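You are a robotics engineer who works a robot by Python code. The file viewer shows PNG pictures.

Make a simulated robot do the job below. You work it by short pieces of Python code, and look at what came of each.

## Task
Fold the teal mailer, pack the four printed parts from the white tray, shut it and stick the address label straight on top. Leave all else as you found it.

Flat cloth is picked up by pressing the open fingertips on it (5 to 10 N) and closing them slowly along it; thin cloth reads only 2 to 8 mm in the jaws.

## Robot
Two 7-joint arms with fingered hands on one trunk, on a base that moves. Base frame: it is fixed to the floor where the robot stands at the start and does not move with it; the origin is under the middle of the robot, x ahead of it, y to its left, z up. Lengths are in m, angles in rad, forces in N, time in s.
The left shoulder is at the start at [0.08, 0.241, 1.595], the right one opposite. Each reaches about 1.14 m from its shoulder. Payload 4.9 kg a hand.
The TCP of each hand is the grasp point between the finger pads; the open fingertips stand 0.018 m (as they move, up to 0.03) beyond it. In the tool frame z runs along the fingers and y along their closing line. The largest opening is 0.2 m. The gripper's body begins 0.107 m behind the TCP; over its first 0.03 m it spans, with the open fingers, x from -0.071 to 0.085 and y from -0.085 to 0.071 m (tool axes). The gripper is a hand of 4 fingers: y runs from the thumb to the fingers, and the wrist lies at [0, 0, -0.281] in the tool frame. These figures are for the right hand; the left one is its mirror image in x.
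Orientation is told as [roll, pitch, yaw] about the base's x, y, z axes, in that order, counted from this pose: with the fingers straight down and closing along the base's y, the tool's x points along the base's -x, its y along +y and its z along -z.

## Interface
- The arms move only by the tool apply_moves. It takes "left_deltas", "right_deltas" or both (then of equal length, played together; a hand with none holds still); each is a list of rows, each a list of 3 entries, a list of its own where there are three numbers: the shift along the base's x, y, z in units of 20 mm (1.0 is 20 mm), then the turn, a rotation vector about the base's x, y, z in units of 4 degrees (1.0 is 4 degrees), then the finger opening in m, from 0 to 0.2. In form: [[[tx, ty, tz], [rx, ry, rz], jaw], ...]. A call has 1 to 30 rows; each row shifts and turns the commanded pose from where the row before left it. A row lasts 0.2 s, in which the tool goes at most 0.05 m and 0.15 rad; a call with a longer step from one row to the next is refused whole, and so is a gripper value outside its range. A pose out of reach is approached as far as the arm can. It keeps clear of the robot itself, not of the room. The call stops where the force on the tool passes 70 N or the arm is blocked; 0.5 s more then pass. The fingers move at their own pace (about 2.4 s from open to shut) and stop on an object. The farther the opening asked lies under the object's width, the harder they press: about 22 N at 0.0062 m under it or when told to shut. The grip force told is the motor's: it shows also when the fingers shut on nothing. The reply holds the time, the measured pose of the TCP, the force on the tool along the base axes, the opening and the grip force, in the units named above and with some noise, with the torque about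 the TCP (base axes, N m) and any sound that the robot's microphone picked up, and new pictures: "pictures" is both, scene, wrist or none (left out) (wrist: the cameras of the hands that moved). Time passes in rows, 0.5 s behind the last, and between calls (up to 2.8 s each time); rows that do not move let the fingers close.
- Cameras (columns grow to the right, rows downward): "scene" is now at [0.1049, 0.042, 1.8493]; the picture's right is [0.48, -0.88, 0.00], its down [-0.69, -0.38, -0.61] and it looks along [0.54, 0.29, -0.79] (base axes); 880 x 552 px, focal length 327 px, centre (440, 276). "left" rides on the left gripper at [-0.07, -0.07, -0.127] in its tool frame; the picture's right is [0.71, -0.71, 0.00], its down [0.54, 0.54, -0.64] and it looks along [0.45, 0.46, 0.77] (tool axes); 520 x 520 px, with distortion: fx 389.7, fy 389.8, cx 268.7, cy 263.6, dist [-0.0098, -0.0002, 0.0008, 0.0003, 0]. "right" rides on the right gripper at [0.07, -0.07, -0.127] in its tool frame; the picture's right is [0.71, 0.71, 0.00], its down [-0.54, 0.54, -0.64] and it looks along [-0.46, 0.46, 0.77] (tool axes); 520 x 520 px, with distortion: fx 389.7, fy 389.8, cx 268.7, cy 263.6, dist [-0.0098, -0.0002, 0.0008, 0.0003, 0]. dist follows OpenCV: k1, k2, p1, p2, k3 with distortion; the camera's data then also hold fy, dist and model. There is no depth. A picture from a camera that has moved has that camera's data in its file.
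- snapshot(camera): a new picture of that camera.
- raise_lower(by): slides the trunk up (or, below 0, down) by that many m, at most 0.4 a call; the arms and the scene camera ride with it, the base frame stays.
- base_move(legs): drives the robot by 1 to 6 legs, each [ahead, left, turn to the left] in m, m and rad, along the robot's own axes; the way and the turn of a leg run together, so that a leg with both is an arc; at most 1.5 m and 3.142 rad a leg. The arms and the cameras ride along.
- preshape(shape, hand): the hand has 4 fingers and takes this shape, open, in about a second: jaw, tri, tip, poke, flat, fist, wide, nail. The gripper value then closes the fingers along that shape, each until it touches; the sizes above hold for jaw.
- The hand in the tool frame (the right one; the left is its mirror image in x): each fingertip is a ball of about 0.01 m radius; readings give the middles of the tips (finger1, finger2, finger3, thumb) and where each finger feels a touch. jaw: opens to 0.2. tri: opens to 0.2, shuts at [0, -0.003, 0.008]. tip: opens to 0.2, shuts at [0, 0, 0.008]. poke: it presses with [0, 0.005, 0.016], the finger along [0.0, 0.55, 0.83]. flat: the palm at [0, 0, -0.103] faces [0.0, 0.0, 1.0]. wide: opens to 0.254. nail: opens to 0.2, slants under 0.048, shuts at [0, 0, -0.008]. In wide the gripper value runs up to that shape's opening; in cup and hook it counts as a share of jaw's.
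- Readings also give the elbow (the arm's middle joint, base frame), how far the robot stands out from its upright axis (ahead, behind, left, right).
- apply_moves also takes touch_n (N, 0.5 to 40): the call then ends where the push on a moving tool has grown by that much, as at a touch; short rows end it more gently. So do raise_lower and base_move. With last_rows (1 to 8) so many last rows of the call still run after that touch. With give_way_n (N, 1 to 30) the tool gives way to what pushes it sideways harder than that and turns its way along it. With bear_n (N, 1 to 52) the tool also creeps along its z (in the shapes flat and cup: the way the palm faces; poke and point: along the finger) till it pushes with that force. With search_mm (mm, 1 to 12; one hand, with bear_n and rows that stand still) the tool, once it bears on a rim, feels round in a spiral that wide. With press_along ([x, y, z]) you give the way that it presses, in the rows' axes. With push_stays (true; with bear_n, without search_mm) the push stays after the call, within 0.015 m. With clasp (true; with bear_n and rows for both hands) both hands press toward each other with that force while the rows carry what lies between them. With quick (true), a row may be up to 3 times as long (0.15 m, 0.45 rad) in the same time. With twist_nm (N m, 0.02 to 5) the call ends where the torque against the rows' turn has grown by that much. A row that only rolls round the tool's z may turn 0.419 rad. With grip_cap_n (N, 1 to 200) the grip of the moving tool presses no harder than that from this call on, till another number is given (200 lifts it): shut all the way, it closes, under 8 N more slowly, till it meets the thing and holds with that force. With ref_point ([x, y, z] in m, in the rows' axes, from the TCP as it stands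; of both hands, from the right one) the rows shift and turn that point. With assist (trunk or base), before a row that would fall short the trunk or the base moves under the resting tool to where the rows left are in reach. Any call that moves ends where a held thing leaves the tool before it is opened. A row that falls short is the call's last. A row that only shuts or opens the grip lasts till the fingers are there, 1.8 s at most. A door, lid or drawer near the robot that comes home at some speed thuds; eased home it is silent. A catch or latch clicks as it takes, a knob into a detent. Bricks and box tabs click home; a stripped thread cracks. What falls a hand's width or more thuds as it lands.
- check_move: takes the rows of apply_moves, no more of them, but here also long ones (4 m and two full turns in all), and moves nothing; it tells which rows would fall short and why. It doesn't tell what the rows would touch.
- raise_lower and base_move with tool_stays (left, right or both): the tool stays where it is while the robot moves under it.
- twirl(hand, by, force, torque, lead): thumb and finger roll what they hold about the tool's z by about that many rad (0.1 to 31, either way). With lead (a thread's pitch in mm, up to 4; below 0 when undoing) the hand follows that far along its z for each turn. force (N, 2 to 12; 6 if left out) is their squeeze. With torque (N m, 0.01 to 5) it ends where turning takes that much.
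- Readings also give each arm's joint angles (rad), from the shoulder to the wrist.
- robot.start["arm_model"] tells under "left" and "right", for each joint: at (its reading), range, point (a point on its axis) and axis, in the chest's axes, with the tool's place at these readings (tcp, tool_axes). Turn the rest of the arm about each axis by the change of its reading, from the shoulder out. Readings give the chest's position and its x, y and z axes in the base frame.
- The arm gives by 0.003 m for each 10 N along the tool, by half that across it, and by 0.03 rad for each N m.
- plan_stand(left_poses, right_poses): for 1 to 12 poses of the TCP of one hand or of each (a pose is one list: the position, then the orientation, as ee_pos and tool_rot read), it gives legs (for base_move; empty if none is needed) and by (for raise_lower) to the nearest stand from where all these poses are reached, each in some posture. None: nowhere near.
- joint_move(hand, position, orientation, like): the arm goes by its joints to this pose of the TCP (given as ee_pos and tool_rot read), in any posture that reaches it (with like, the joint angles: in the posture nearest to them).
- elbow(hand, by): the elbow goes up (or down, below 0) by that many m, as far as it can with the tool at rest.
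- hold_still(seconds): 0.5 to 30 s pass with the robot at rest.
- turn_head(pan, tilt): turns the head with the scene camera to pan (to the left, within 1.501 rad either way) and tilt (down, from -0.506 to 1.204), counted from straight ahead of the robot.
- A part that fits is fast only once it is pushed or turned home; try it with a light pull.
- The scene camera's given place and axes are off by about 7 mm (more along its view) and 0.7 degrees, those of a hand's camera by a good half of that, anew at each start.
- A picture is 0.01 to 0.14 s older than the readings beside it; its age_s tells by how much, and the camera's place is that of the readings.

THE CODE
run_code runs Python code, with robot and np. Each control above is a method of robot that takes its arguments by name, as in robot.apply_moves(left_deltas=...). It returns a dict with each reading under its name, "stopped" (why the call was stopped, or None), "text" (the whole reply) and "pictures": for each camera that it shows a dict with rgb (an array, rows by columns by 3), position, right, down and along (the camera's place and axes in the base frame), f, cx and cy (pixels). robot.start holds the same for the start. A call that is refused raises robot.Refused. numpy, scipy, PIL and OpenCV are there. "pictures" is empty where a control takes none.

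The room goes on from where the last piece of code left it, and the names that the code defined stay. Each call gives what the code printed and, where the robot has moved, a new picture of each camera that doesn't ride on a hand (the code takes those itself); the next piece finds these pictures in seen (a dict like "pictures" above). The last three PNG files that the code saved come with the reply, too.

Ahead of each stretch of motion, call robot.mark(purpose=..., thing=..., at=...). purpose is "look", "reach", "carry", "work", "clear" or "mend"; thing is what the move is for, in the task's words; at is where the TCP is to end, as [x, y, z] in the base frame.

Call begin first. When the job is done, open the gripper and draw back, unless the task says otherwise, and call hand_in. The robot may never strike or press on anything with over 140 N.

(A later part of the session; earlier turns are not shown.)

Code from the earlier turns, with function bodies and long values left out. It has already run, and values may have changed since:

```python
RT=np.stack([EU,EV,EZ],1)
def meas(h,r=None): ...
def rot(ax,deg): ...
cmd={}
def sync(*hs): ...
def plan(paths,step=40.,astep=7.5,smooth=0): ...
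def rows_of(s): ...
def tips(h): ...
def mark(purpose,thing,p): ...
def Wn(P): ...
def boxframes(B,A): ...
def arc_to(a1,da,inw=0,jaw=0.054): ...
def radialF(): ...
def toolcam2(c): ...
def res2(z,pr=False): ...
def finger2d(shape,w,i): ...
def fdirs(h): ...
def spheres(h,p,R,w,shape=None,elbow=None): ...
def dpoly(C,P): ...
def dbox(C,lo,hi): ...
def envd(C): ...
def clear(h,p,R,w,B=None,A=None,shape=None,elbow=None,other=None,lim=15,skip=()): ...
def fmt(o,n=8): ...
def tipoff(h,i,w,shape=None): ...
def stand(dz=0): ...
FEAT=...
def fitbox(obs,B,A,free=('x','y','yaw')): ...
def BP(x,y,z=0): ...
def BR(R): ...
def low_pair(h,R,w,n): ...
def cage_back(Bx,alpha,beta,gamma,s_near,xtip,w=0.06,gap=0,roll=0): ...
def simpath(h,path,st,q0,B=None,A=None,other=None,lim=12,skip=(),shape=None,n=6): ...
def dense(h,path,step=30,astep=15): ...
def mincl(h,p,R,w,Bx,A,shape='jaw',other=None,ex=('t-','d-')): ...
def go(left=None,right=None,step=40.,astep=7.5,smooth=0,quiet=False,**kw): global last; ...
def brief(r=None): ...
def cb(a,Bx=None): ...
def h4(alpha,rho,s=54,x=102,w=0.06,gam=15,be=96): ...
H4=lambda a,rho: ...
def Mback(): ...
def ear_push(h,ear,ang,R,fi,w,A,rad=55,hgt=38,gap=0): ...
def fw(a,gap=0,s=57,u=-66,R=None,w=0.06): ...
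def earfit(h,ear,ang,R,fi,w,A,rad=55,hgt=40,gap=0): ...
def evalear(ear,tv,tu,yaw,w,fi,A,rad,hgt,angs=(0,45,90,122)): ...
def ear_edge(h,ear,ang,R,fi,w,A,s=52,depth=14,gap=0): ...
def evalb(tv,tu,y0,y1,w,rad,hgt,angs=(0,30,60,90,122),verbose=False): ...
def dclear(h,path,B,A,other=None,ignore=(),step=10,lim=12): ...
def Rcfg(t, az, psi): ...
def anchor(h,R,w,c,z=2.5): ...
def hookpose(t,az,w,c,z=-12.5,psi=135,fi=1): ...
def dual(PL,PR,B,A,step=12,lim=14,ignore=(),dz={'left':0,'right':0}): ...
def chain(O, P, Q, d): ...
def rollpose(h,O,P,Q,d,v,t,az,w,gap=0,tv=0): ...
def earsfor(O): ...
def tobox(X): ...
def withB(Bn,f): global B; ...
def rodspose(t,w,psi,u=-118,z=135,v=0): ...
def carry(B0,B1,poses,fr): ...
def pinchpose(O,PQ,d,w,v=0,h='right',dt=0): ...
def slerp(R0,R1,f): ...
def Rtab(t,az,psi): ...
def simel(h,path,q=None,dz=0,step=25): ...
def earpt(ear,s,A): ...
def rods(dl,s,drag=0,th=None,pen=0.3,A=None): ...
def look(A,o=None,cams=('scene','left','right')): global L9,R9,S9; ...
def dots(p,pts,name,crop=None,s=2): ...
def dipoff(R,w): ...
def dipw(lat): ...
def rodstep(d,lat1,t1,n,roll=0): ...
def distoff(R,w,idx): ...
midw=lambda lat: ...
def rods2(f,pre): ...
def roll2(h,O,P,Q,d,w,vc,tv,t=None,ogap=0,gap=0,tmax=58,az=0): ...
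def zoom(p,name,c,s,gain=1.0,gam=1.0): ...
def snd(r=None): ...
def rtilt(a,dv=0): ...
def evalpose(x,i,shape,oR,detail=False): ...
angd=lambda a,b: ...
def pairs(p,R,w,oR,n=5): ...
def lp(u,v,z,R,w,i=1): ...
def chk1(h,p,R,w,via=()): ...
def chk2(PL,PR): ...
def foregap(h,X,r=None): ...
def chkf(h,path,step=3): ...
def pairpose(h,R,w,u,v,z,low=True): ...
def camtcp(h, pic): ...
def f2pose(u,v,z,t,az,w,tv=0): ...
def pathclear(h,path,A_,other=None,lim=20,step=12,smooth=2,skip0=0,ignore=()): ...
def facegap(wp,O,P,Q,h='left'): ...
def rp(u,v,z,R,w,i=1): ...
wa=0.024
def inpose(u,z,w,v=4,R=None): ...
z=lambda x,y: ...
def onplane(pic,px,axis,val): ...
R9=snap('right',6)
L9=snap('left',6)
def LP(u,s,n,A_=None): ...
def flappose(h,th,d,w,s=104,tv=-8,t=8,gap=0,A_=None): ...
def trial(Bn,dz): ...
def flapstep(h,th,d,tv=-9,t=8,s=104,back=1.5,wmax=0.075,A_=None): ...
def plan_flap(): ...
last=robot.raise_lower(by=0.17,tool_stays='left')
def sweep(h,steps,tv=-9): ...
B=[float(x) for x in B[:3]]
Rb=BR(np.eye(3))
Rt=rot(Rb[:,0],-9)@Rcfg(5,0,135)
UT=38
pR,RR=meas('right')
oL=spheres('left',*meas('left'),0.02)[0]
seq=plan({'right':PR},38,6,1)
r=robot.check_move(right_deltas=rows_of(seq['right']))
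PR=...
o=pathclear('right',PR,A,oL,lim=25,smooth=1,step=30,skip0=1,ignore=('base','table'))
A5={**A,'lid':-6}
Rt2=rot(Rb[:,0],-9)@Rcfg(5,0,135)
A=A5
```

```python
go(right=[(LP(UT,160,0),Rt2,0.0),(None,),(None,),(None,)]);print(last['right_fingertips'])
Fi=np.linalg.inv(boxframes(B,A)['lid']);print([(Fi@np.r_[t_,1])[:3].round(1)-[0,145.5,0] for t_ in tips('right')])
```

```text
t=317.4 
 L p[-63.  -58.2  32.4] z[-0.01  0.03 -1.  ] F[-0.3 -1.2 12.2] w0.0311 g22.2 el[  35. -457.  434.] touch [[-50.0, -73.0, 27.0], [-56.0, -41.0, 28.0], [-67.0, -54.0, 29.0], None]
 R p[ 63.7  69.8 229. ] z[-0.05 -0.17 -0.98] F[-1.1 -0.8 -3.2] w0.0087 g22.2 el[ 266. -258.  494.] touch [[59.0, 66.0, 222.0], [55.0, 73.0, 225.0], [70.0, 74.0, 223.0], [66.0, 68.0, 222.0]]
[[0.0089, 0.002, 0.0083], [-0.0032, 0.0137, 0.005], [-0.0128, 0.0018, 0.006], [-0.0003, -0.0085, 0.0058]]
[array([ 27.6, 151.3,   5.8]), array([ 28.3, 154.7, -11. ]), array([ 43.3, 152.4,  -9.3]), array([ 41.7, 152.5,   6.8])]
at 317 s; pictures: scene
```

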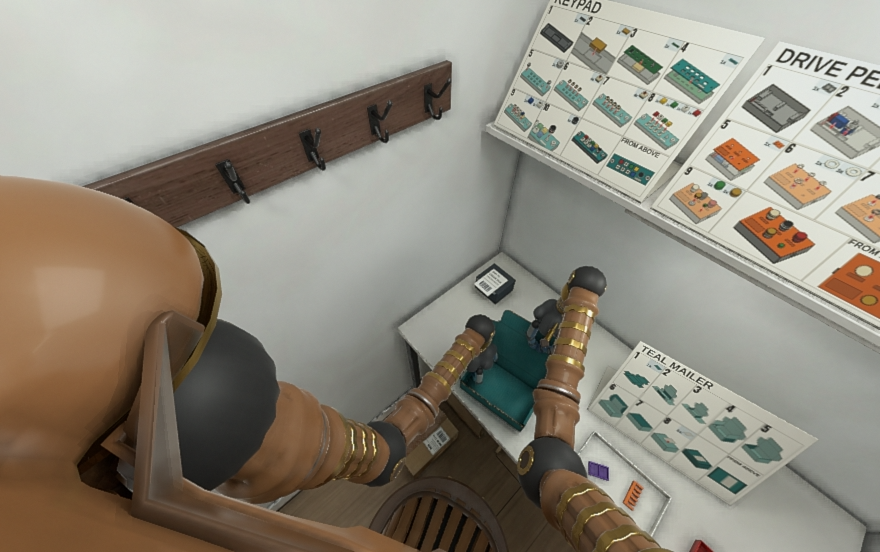

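```python
look(A,cams=('right',));zoom(R9,'z1.png',(60,150,460,420),3,2.2,0.75)
```

```text
at 317 s; pictures: r9o.png, z1.png
```

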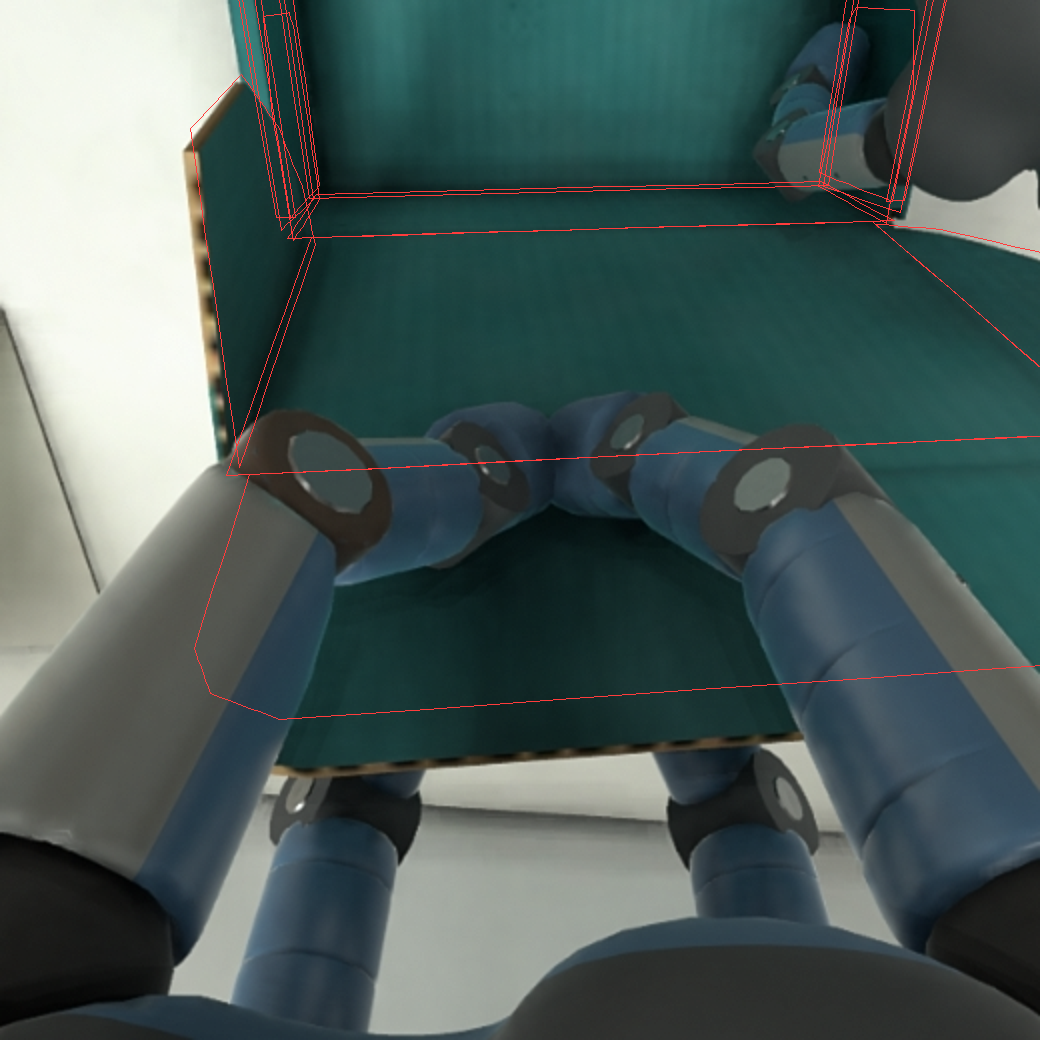

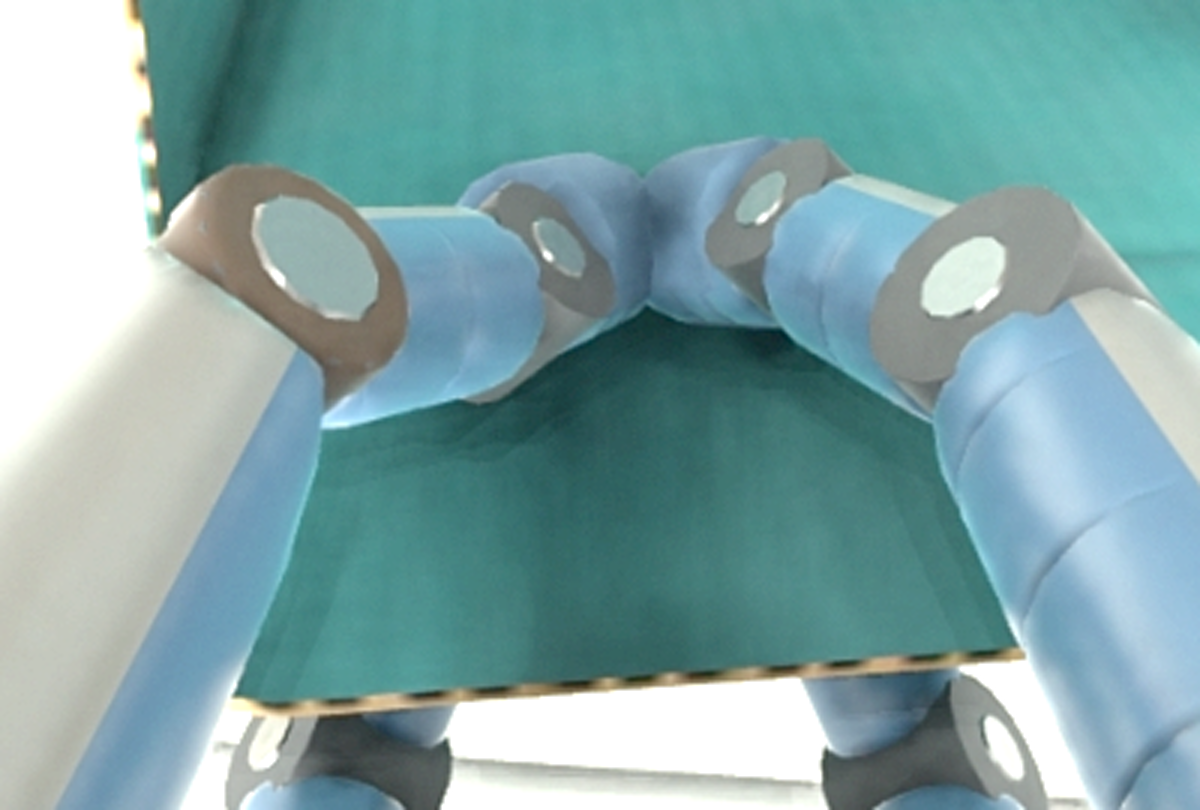

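```python
dn=RT@(LP(0,0,0)-LP(0,1,0))
go(right=[(None,)]*5,bear_n=16,press_along=list(dn),push_stays=True);cmd['right'][2]=0.0
print([(Fi@np.r_[t_,1])[:3].round(1)-[0,145.5,0] for t_ in tips('right')])
look(A,cams=('scene','right'))
oR=spheres('right',*meas('right'),0.004)[0]
TV=-3
def sweepL(steps):
    P=[]
    for th,d,t,wmin,s in steps:
        w=max(flapstep('left',th,d,tv=TV,t=t,back=1.0,s=s),wmin) if th>60 else wmin;wp,Ax=flappose('left',th,d,w,tv=TV,t=t,s=s);P.append(wp)
        print(th,round(w,3),tobox(wp[0]).round(),fmt(clear('left',*wp,B,{**A,**Ax},None,None,oR,lim=7),6),'| hand',fmt({k:v for k,v in clear('left',*wp,None,None,None,None,oR,lim=60).items()},2))
    return P
PS=sweepL([(0,47,18,0.03,100),(25,47,18,0.03,100),(50,47,18,0.04,100),(72,47,17,0.06,100),(92,47,16,0.08,102),(112,47,15,0.085,104),(130,47,14,0,104),(145,47,13,0,104),(158,47,12,0,104),(168,47,11,0,104),(176,47,10,0,104)])
```

```text
t=318.6 
 L p[-62.6 -60.6  32.9] z[-0.01  0.04 -1.  ] F[-1.3 -0.3 11.6] w0.0311 g22.3 el[  36. -456.  435.] touch [[-51.0, -73.0, 29.0], [-56.0, -44.0, 30.0], [-65.0, -57.0, 31.0], None]
 R p[ 65.5  71.9 224.9] z[-0.06 -0.17 -0.98] F[ 4.4  3.4 10.8] w0.0088 g21.6 el[ 266. -257.  491.] touch [None, [57.0, 75.0, 221.0], [72.0, 77.0, 219.0], [68.0, 69.0, 218.0]]
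[array([ 29.3, 148.6,   4.2]), array([ 29.6, 152.5, -11.8]), array([ 45.2, 149.7, -13.1]), array([ 43.8, 148.7,   4.4])]
0 0.03 [-170.  126.  170.] f1d-dustL:-12 f1m-dustL:-9 f1t-dustL:-5 | hand 
25 0.03 [-171.  105.  174.] f1d-dustL:-11 f1m-dustL:-7 f1t-dustL:-5 | hand 
50 0.04 [-166.   90.  176.] f1d-dustL:-12 f1m-dustL:-9 f1t-dustL:-5 | hand 
72 0.06 [-159.   84.  176.] f1m-dustL:-12 f1d-dustL:-10 f1t-dustL:-4 | hand 
92 0.08 [-151.   85.  177.] f1m-dustL:-5 f1d-dustL:-4 f1t-dustL:-2 | hand 
112 0.085 [-136.   87.  180.] f1d-dustL:-1 f1t-dustL:-1 f1m-dustL:0 | hand 
130 0.076 [-118.   88.  180.] f1t-dustL:-1 f1d-dustL:1 f1m-dustL:4 f2p-tuck:7 | hand palm-hand:45
145 0.058 [-101.   88.  182.] f1t-dustL:-0 f1d-dustL:3 f2p-tuck:4 f2t-lid:5 | hand palm-hand:28 f2p-hand:48
158 0.042 [-88.  91. 182.] f1t-dustL:-0 f2t-lid:2 f3t-lid:4 f3t-dustL:4 f2p-tuck:5 f1d-dustL:5 | hand palm-hand:15 f2p-hand:39
168 0.032 [-80.  94. 182.] f1t-dustL:-1 f2t-lid:2 f3t-lid:3 f3t-dustL:4 palm-hand:6 f4t-dustL:6 | hand palm-hand:6 f2p-hand:34
176 0.022 [-74.  97. 182.] palm-hand:-1 f1t-dustL:-0 f4t-dustL:1 f2t-lid:2 f4t-lid:2 f3t-lid:2 | hand palm-hand:-1 f2p-hand:30
at 319 s; pictures: scene, s9o.png, r9o.png
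```

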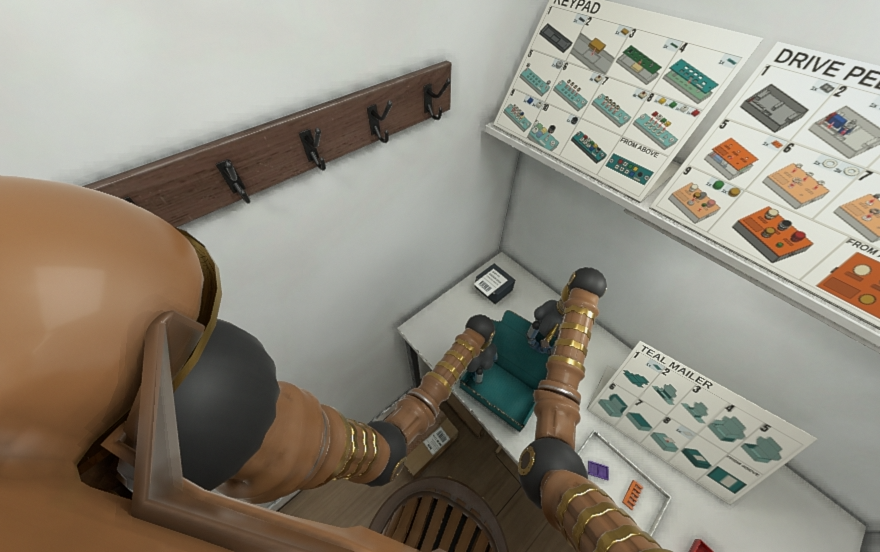

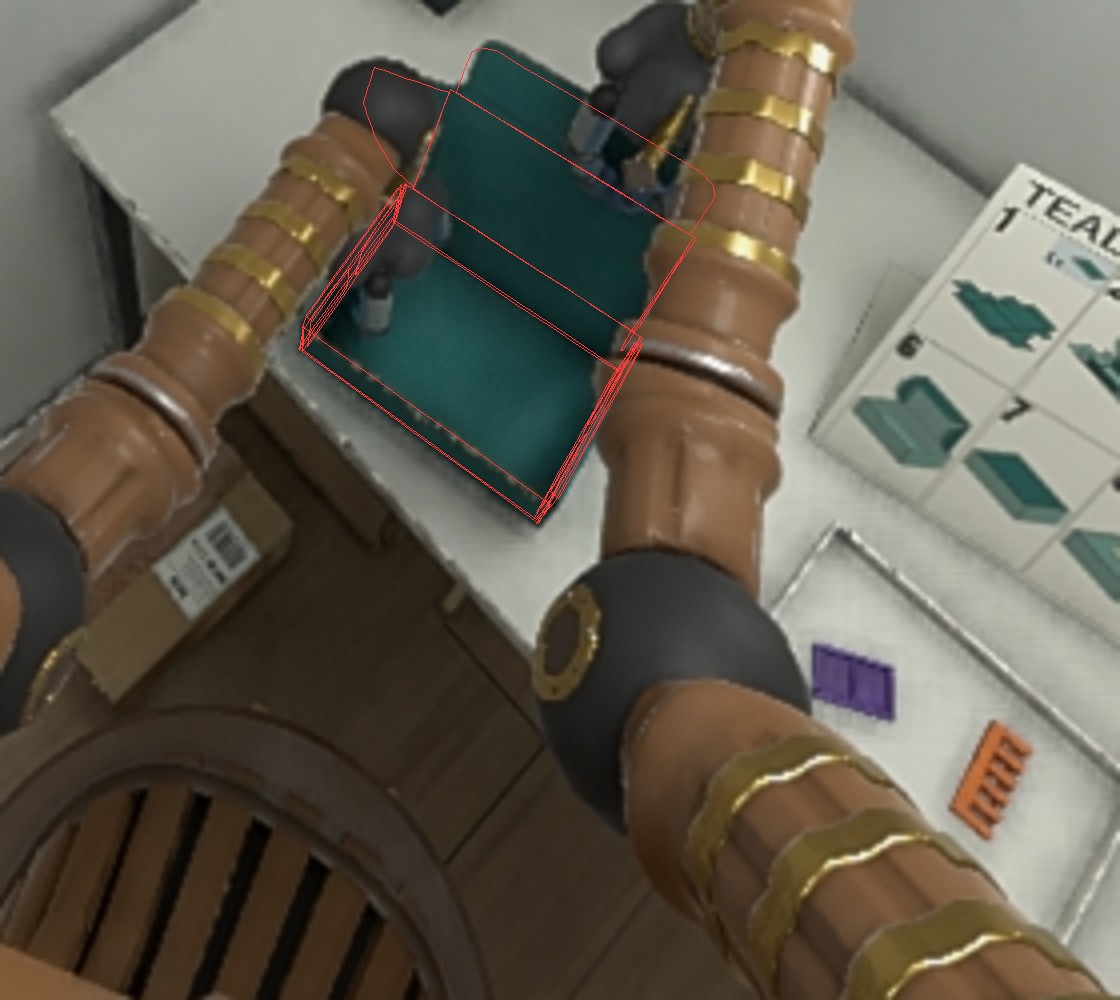

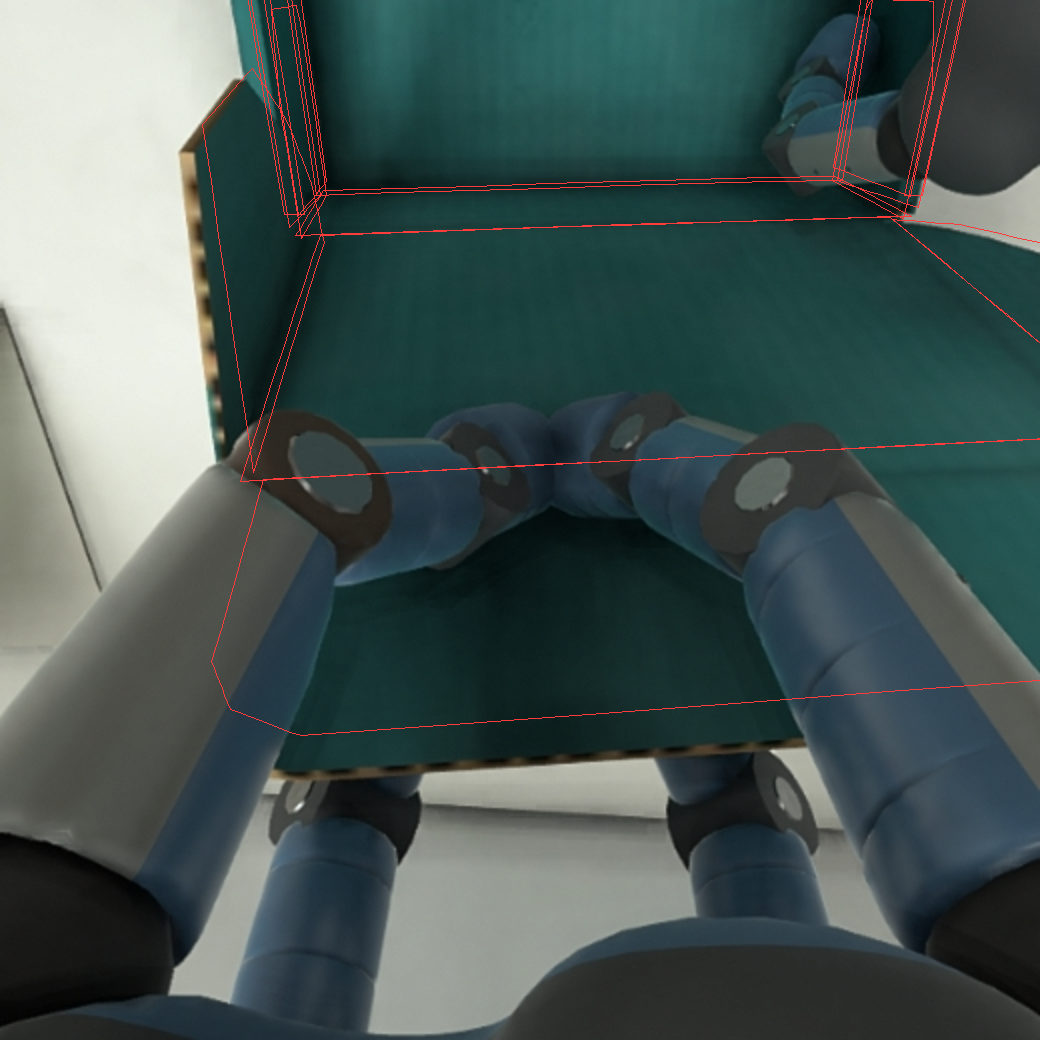

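```python
c=BP(2,-1,0);B=[c[0],c[1],12.1];Rb=BR(np.eye(3));A['lid']=-7.7
def sweepL(steps):
    P=[]
    for th,d,t,wmin,s,g in steps:
        w=max(flapstep('left',th,d,tv=TV,t=t,back=1.0,s=s),wmin) if th>60 else wmin;wp,Ax=flappose('left',th,d,w,tv=TV,t=t,s=s,gap=g);P.append(wp)
        print(th,round(w,3),tobox(wp[0]).round(),fmt(clear('left',*wp,B,{**A,**Ax},None,None,oR,lim=7),6),'| hand',fmt({k:v for k,v in clear('left',*wp,None,None,None,None,oR,lim=60).items()},2))
    return P
PS=sweepL([(0,47,20,0.04,100,24),(0,47,20,0.04,100,11),(25,47,20,0.04,100,10),(50,47,20,0.05,100,10),(72,47,20,0.065,100,8),(92,47,20,0.08,102,3),(112,47,20,0.085,104,0),(130,47,20,0,104,0),(145,47,20,0,106,0),(158,47,20,0,106,0),(168,47,20,0,106,0),(176,47,20,0,106,0)])
pL,RL=meas('left');Rs=PS[0][1]
PA=[(pL+[0,0,2],RL,0.06),(pL+[0,0,6],RL,0.06),(pL+[0,0,80],RL,0.06),(BP(-190,20,140),slerp(RL,Rs,0.5),0.04),(BP(-240,85,160),Rs,0.04),(BP(-228,150,166),Rs,0.04),PS[0]]
sv=cmd['left'][0].copy();print(sv-pL)
o=pathclear('left',PA,A,oR,lim=25,smooth=1,step=30,skip0=2,ignore=('base','table'));print(fmt(o,10));simel('left',PA[2:]+PS)
seq=plan({'left':PA[2:]+PS[1::2]},45,7,1);r=robot.check_move(left_deltas=rows_of(seq['left']));print(len(seq['left']),r['text'][:150])
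```

```text
0 0.04 [-174.  156.  162.] f1m-dustL:2 | hand 
0 0.04 [-174.  143.  165.] f1m-dustL:-10 f1d-dustL:-2 f1t-dustL:6 | hand 
25 0.04 [-179.  121.  170.] f1m-dustL:-10 f1d-dustL:-4 f1t-dustL:5 | hand 
50 0.05 [-177.  103.  173.] f1m-dustL:-8 f1d-dustL:-3 f1t-dustL:5 | hand 
72 0.065 [-169.   91.  174.] f1m-dustL:-4 f1d-dustL:-1 f1t-dustL:5 | hand 
92 0.08 [-153.   88.  176.] f1m-dustL:-1 f1d-dustL:-0 f1t-dustL:2 | hand 
112 0.085 [-135.   90.  177.] f1t-dustL:-0 f1d-dustL:0 f1m-dustL:2 | hand 
130 0.084 [-120.   94.  176.] f1t-dustL:-1 f1d-dustL:3 f1m-dustL:6 | hand palm-hand:58
145 0.066 [-104.   95.  179.] f1t-dustL:-0 f1d-dustL:4 f2p-tuck:7 | hand palm-hand:42 f2p-hand:53
158 0.046 [-90.  96. 180.] f1t-dustL:-1 f2p-tuck:5 f2t-lid:5 f1d-dustL:6 | hand palm-hand:29 f2p-hand:44
168 0.032 [-81.  98. 181.] f1t-dustL:-1 f2t-lid:2 f3t-lid:4 f4t-dustL:5 f3t-dustL:6 f2p-tuck:6 | hand palm-hand:20 f2p-hand:39
176 0.022 [-75. 100. 181.] f1t-dustL:-1 f4t-dustL:-0 f4t-lid:1 f2t-lid:1 f1t-lid:3 f3t-lid:3 | hand palm-hand:15 f2p-hand:36
[-0.5633  1.3193 -5.2   ]
f1m-dustL:2 f2m-dustL:4 f2p-dustL:7 f1t-inL:7 f2t-inL:7 f1t-topL:8 f1d-dustL:8 f2t-topL:9 f1t-feL:11 f2t-beL:11
left max err 0.0 q4max 1.52 q6min -1.76 q7 -1.37..-0.81 elbow u -38..64 wrist u min -298
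17 every row is in reach
left fingertips at the last pose, as now bent (base frame): [[0.712, 0.458, 1.038], [0.741, 0.472, 1.036], [0.722, 0.487, 1.027]
at 319 s; pictures: scene
```

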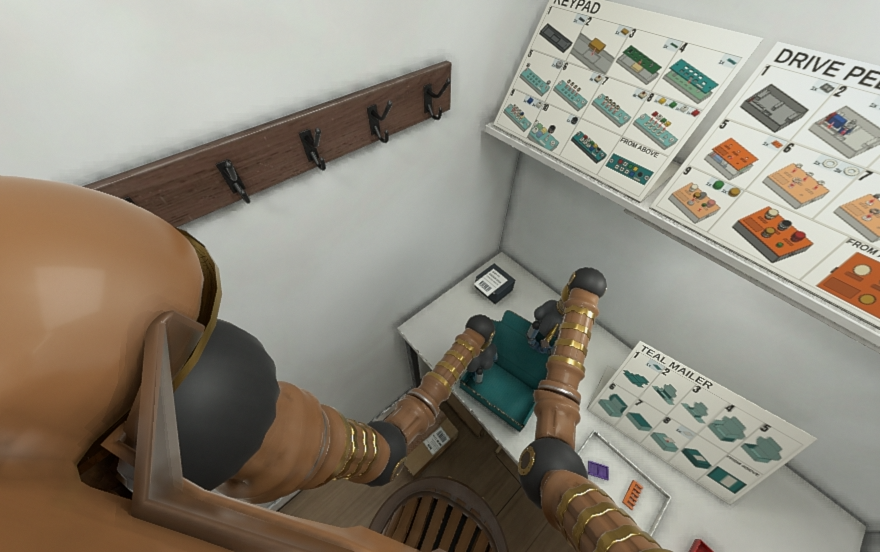

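```python
import inspect
print(FEAT)
look(A)
```

```text
{'s1': ('base', 109.2, -39.2), 's2': ('base', 109.2, 39.2), 's3': ('base', -109.2, -39.2), 's4': ('base', -109.2, 39.2), 'dR': ('dustR', 169.5, 260), 'dL': ('dustL', -169.5, 260), 'iLb': ('inL', -264.6, 68.5), 'iLf': ('inL', -264.6, -68.5), 'iRb': ('inR', 264.6, 68.5), 'iRf': ('inR', 264.6, -68.5), 'lR': ('lid', 104, 288), 'lL': ('lid', -104, 288), 'nR': ('back', 106, 146.5), 'nL': ('back', -106, 146.5), 'fR': ('front', 112.5, -145), 'fL': ('front', -112.5, -145), 'feR': ('feR', 180.4, -128), 'feL': ('feL', -180.4, -128), 'beR': ('beR', 180.4, 128), 'beL': ('beL', -180.4, 128), 'feR0': ('feR', 180.4, -80), 'feL0': ('feL', -180.4, -80), 'beR0': ('beR', 180.4, 80), 'beL0': ('beL', -180.4, 80), 'tR': ('tuck', 90, 350), 'tL': ('tuck', -90, 350), 'oRf': ('outR', 187.5, -76), 'oRb': ('outR', 187.5, 76), 'oLf': ('outL', -187.5, -76), 'oLb': ('outL', -187.5, 76), 'bRf': ('base', 114, -75), 'bRb': ('base', 114, 75), 'bLf': ('base', -114, -75), 'bLb': ('base', -114, 75), 'notch': ('front', 0, -135), 'dR2': ('dustR', 169.5, 210), 'dL2': ('dustL', -169.5, 210), 'beR2': ('beR', 155, 140.7), 'beL2': ('beL', -155, 140.7), 'feR2': ('feR', 155, -140.7), 'feL2': ('feL', -155, -140.7), 'cRf': ('outR', 116, -76), 'cRb': ('outR', 116, 76), 'cLf': ('outL', -116, -76), 'cLb': ('outL', -116, 76), 'tRf1': ('inR', 267.5, -48), 'tRf2': ('inR', 267.5, -29), 'tLf1': ('inL', -267.5, -48), 'tLf2': ('inL', -267.5, -29), 'bR': ('back', 113.5, 145), 'bL': ('back', -113.5, 145)}
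at 319 s; pictures: s9o.png, l9o.png, r9o.png
```

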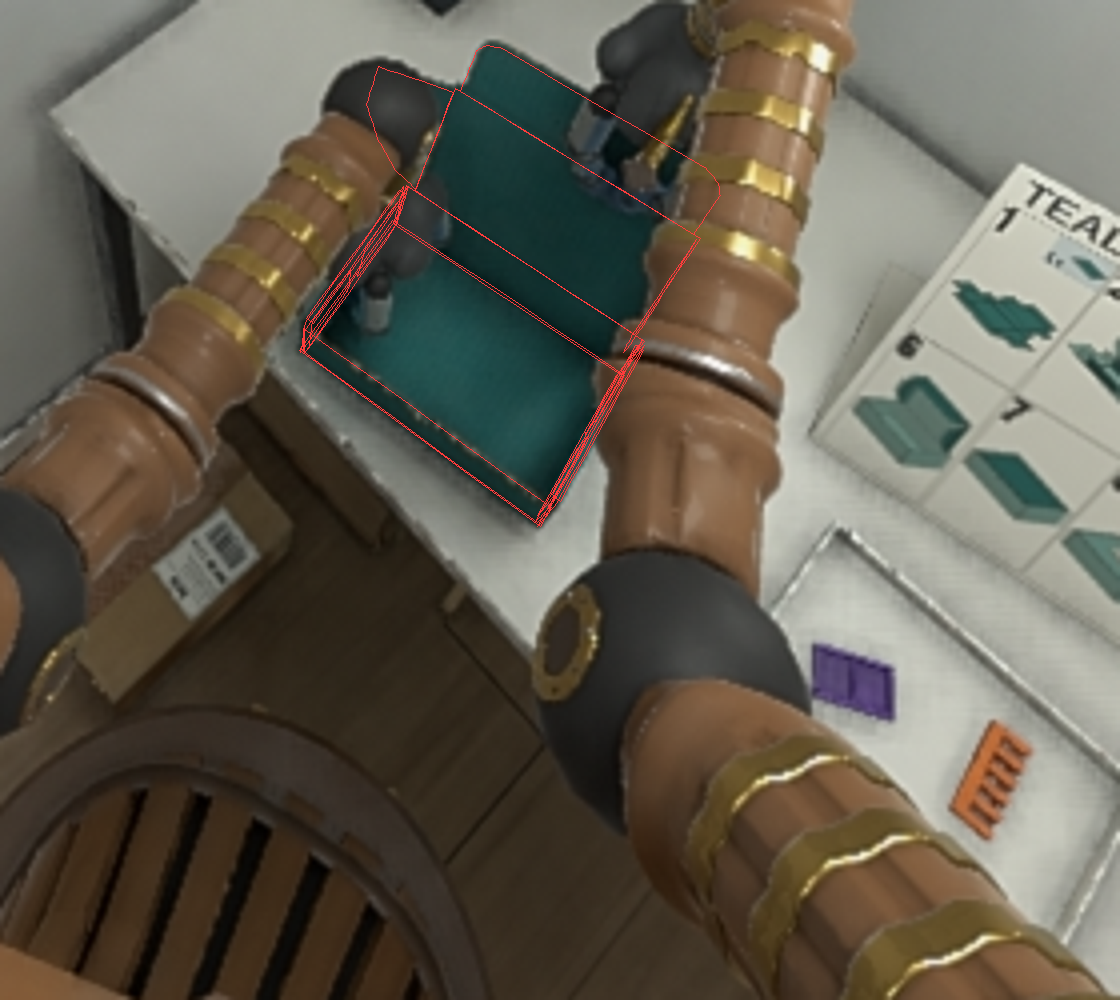

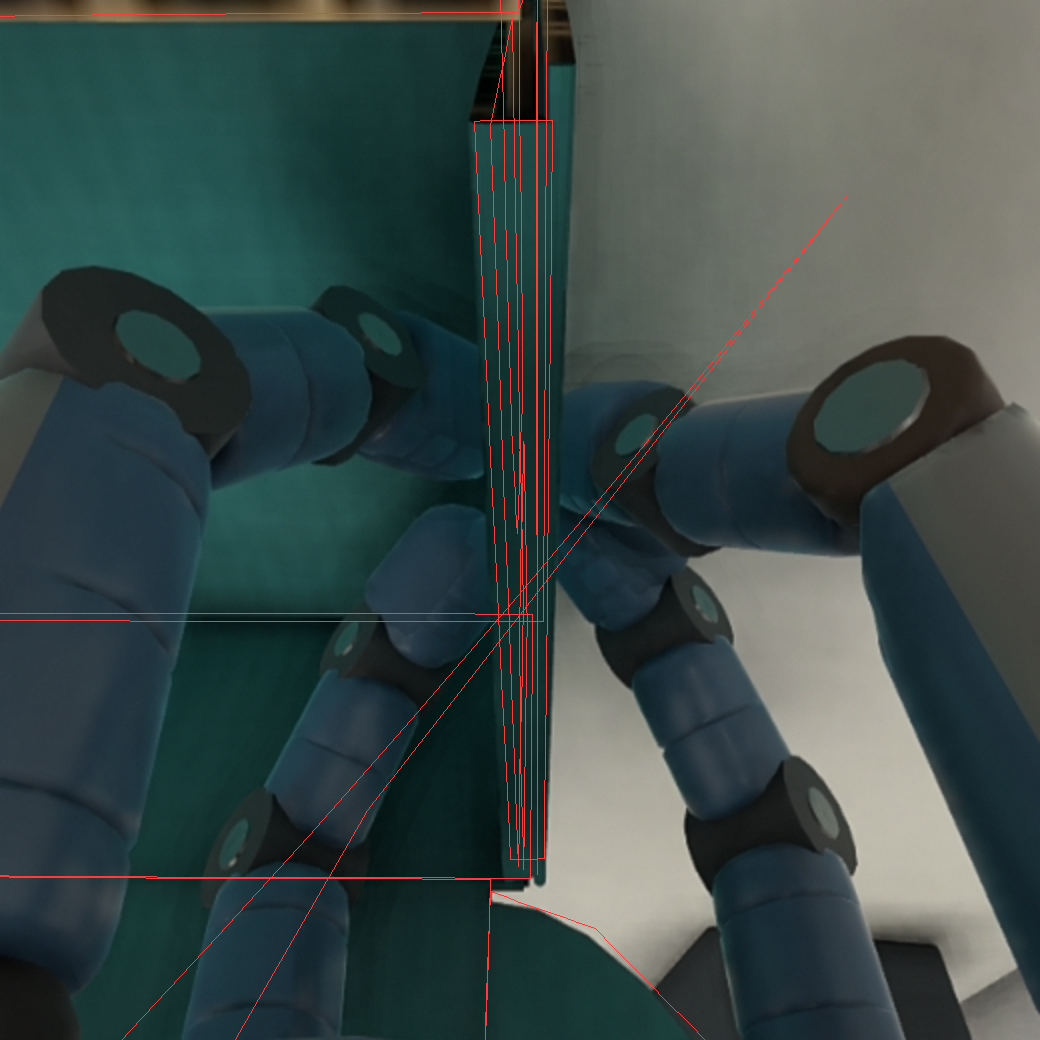

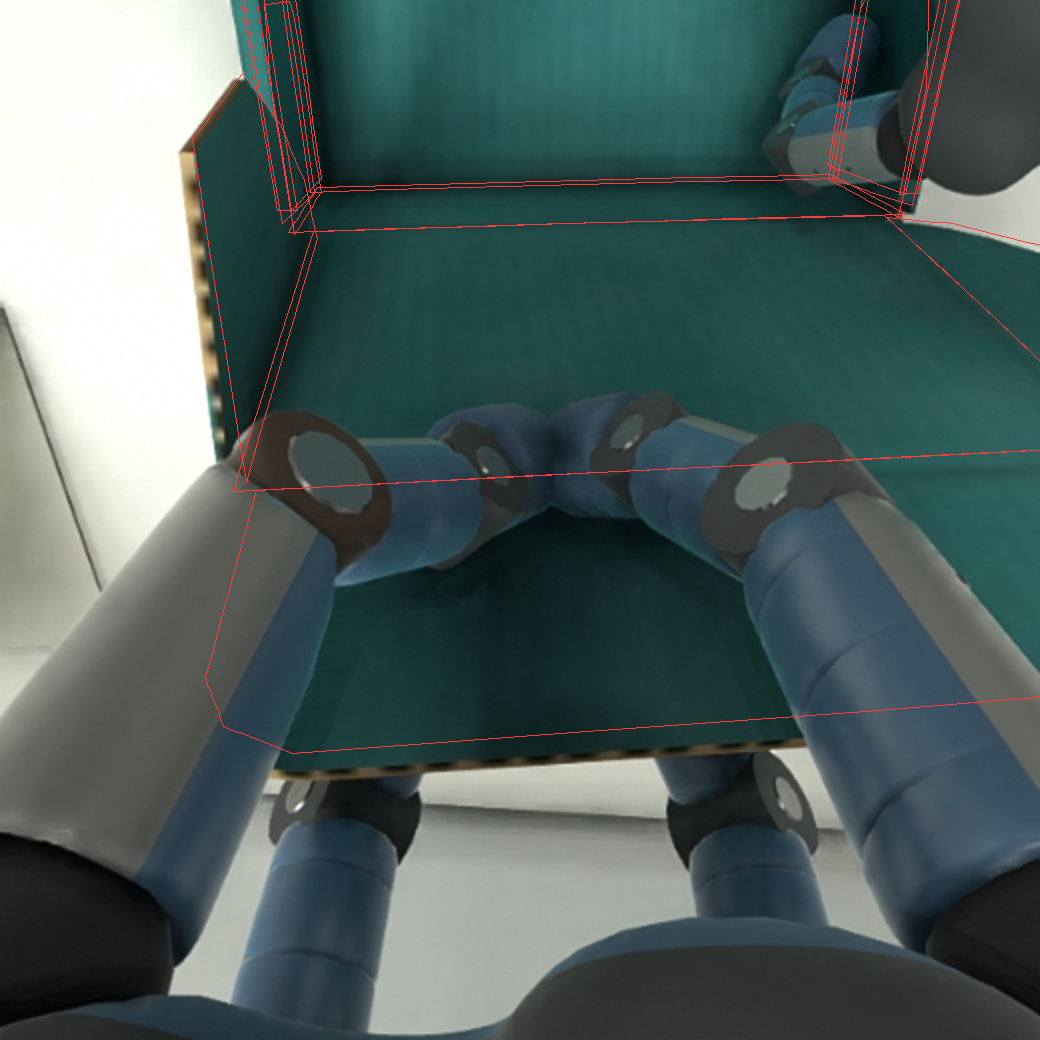

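```python
oR=spheres('right',*meas('right'),0.011)[0]
for p in PA: print(tobox(p[0]).round(), p[2:], np.round(BR(np.eye(3)).T@p[1][:,2],2))
PA2=list(PA)
PA2[3]=(BP(-185,5,138),PA[3][1],0.04)
PA2[4]=(BP(-246,70,158),PA[4][1],0.04)
PA2[5]=(BP(-238,155,166),PA[5][1],0.04)
seq=plan({'left':PA2},20,4,2)['left']
for s in seq:
    wr=s[0]+s[1]@[0,0,-281]
    print(tobox(s[0]).round(),wr.round(),fmt(clear('left',*s,B,A,None,None,oR,lim=14),5))
```

```text
[-117.    6.   35.] (0.06,) [-0.    0.04 -1.  ]
[-117.    6.   39.] (0.06,) [-0.    0.04 -1.  ]
[-117.    6.  113.] (0.06,) [-0.    0.04 -1.  ]
[-190.   20.  140.] (0.04,) [ 0.17 -0.01 -0.99]
[-240.   85.  160.] (0.04,) [ 0.34 -0.05 -0.94]
[-228.  150.  166.] (0.04,) [ 0.34 -0.05 -0.94]
[-174.  156.  162.] (0.04,) [ 0.34 -0.05 -0.94]
[-117.    7.   28.] [-60. -69. 309.] f1t-inL:-11 f2t-inL:-11 f2t-beL:-10 f1t-outL:-7 f1d-inL:-7
[-117.    6.   35.] [-59. -70. 315.] f1t-inL:7 f2t-inL:7 f2p-lid:10 palm-dustL:11 f2m-back:11
[-117.    6.   44.] [-59. -71. 325.] f1t-inL:7 f2t-inL:7 f1t-feL:11 f2t-beL:11 f2p-lid:12
[-117.    6.   58.] [-59. -71. 339.] f1t-inL:7 f2t-inL:7 f1t-feL:11 f2t-beL:11 f1d-inL:14
[-117.    6.   76.] [-59. -71. 357.] f1t-inL:7 f2t-inL:7 f2t-topL:8 f1t-topL:8 f1t-feL:11
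[-118.    6.   94.] [-60. -71. 374.] f1t-topL:9 f1t-inL:9 f2t-topL:10 f2t-inL:10
[-123.    6.  108.] [-65. -72. 389.] 
[-135.    5.  118.] [-89. -74. 399.] 
[-151.    5.  125.] [-118.  -77.  405.] 
[-168.    6.  132.] [-147.  -80.  410.] 
[-183.   10.  137.] [-176.  -79.  414.] 
[-197.   19.  142.] [-201.  -72.  417.] 
[-209.   31.  146.] [-226.  -63.  419.] f2m-dustL:14
[-222.   44.  150.] [-250.  -52.  420.] f2m-dustL:12
[-233.   57.  154.] [-274.  -41.  421.] 
[-241.   72.  157.] [-294.  -29.  421.] 
[-244.   87.  159.] [-300.  -14.  423.] 
[-243.  104.  161.] [-303.    3.  425.] 
[-241.  121.  163.] [-305.   20.  426.] 
[-239.  137.  164.] [-306.   36.  428.] 
[-233.  149.  165.] [-302.   48.  429.] 
[-221.  154.  165.] [-292.   56.  429.] 
[-206.  155.  164.] [-278.   61.  428.] f1m-dustL:7 f1d-dustL:12
[-190.  156.  163.] [-262.   64.  427.] f1m-dustL:4 f1d-dustL:11
[-174.  156.  162.] [-246.   68.  426.] f1m-dustL:2 f1d-dustL:11
at 319 s; pictures: none, as the robot has not moved
```

```python
mark('reach','left dust flap of the teal mailer',PA2[-1][0])
PA2[0]=(PA2[0][0],PA2[0][1],0.06);
r=go(left=[PA2[0],(None,)]+PA2[1:],step=22,astep=5,smooth=2);snd(r)
look(A,cams=('scene','left'))
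```

```text
t=323.7 
 L p[-148.5   74.3  161.7] z[ 0.34  0.02 -0.94] F[-0.5 -0.6  0.5] w0.0398 g0.0 el[  -3. -257.  521.] 
 R p[ 63.1  71.5 225.9] z[-0.06 -0.17 -0.98] F[ 2.9  3.5 15. ] w0.0091 g21.7 el[ 269. -261.  491.] touch [None, [56.0, 76.0, 222.0], [67.0, 77.0, 219.0], None]
SOUND: []
at 324 s; pictures: scene, s9o.png, l9o.png
```

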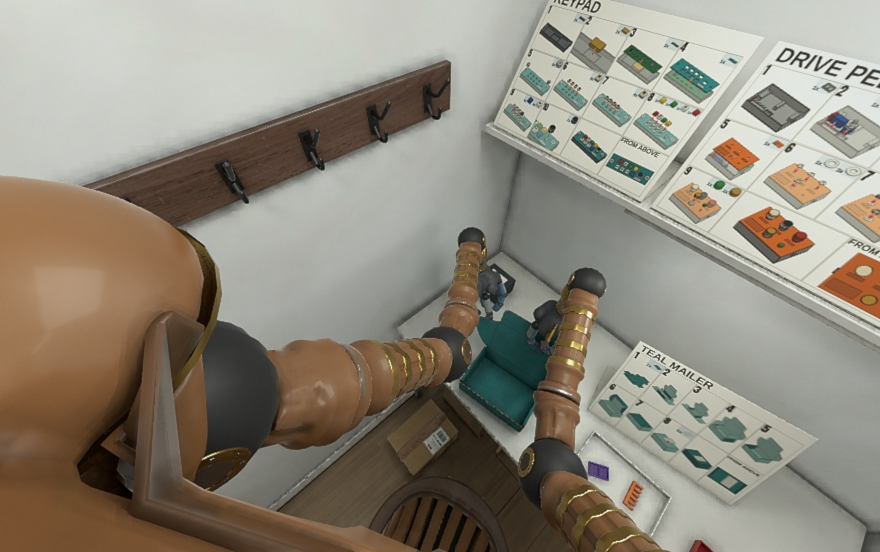

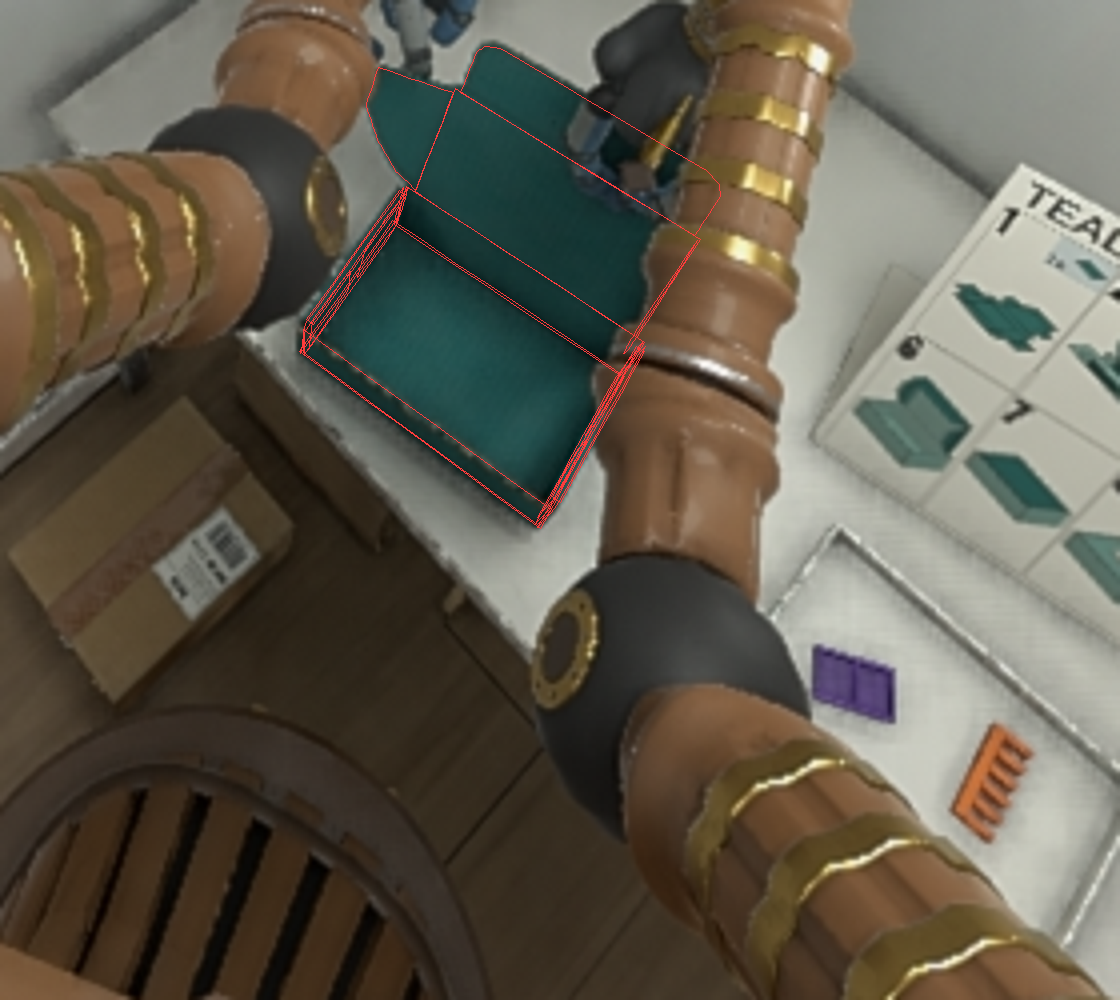

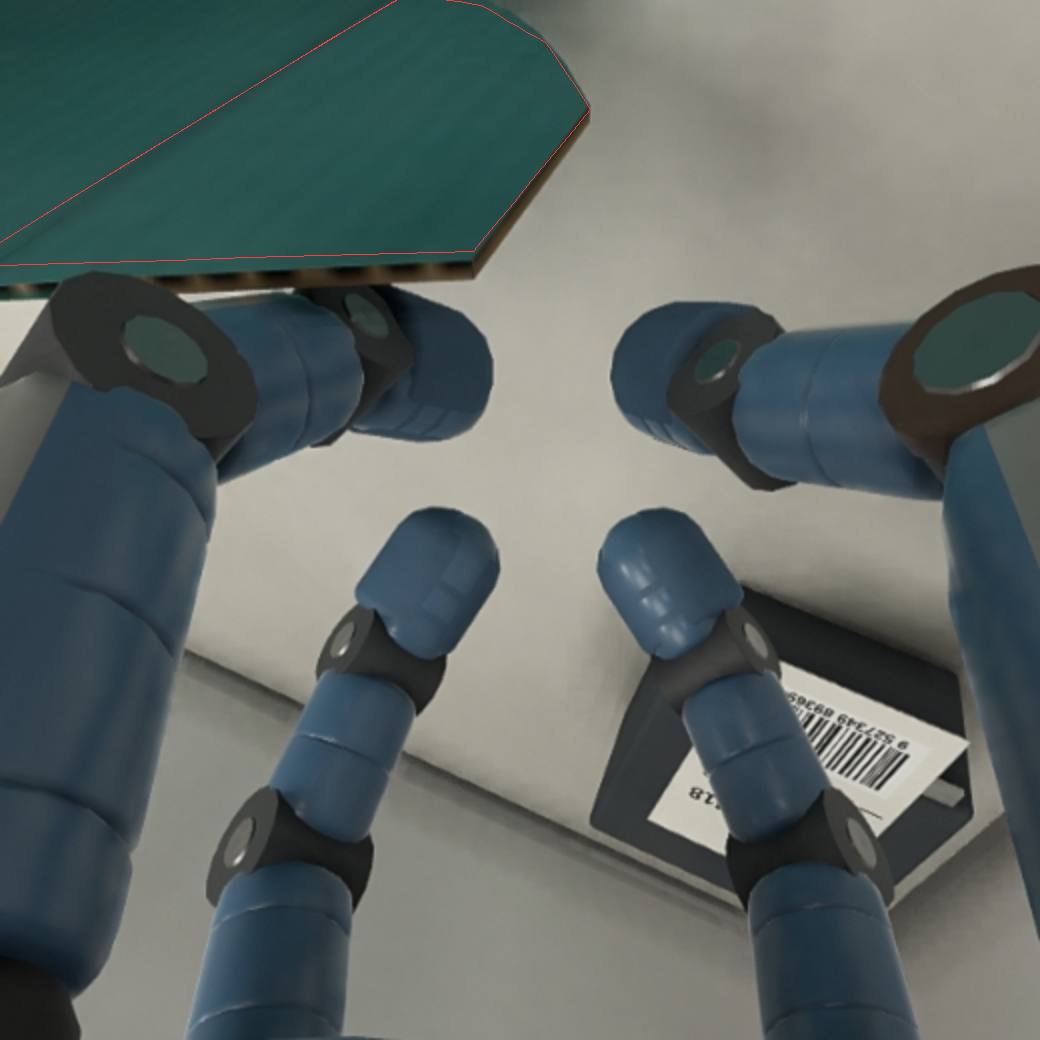

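```python
LAB1=L9
mark('work','left dust flap of the teal mailer',PS[-1][0])
r=go(left=PS[1:],step=12,astep=4);snd(r)
look({**A,'dustL':176},cams=('scene','left','right'))
```

```text
t=328.2 
 L p[-40.9  39.6 181.7] z[ 0.34  0.02 -0.94] F[-0.8 -2.8  0.8] w0.0413 g4.6 el[  68. -334.  479.] touch [[-6.0, 23.0, 177.0], None, None, [-52.0, 20.0, 165.0]]
 R p[ 64.9  67.6 206.2] z[-0.06 -0.18 -0.98] F[0.8 3.  2.3] w0.0091 g22.0 el[ 271. -259.  491.] touch [None, [57.0, 73.0, 202.0], [67.0, 75.0, 201.0], None]
SOUND: []
at 328 s; pictures: scene, s9o.png, l9o.png, r9o.png
```

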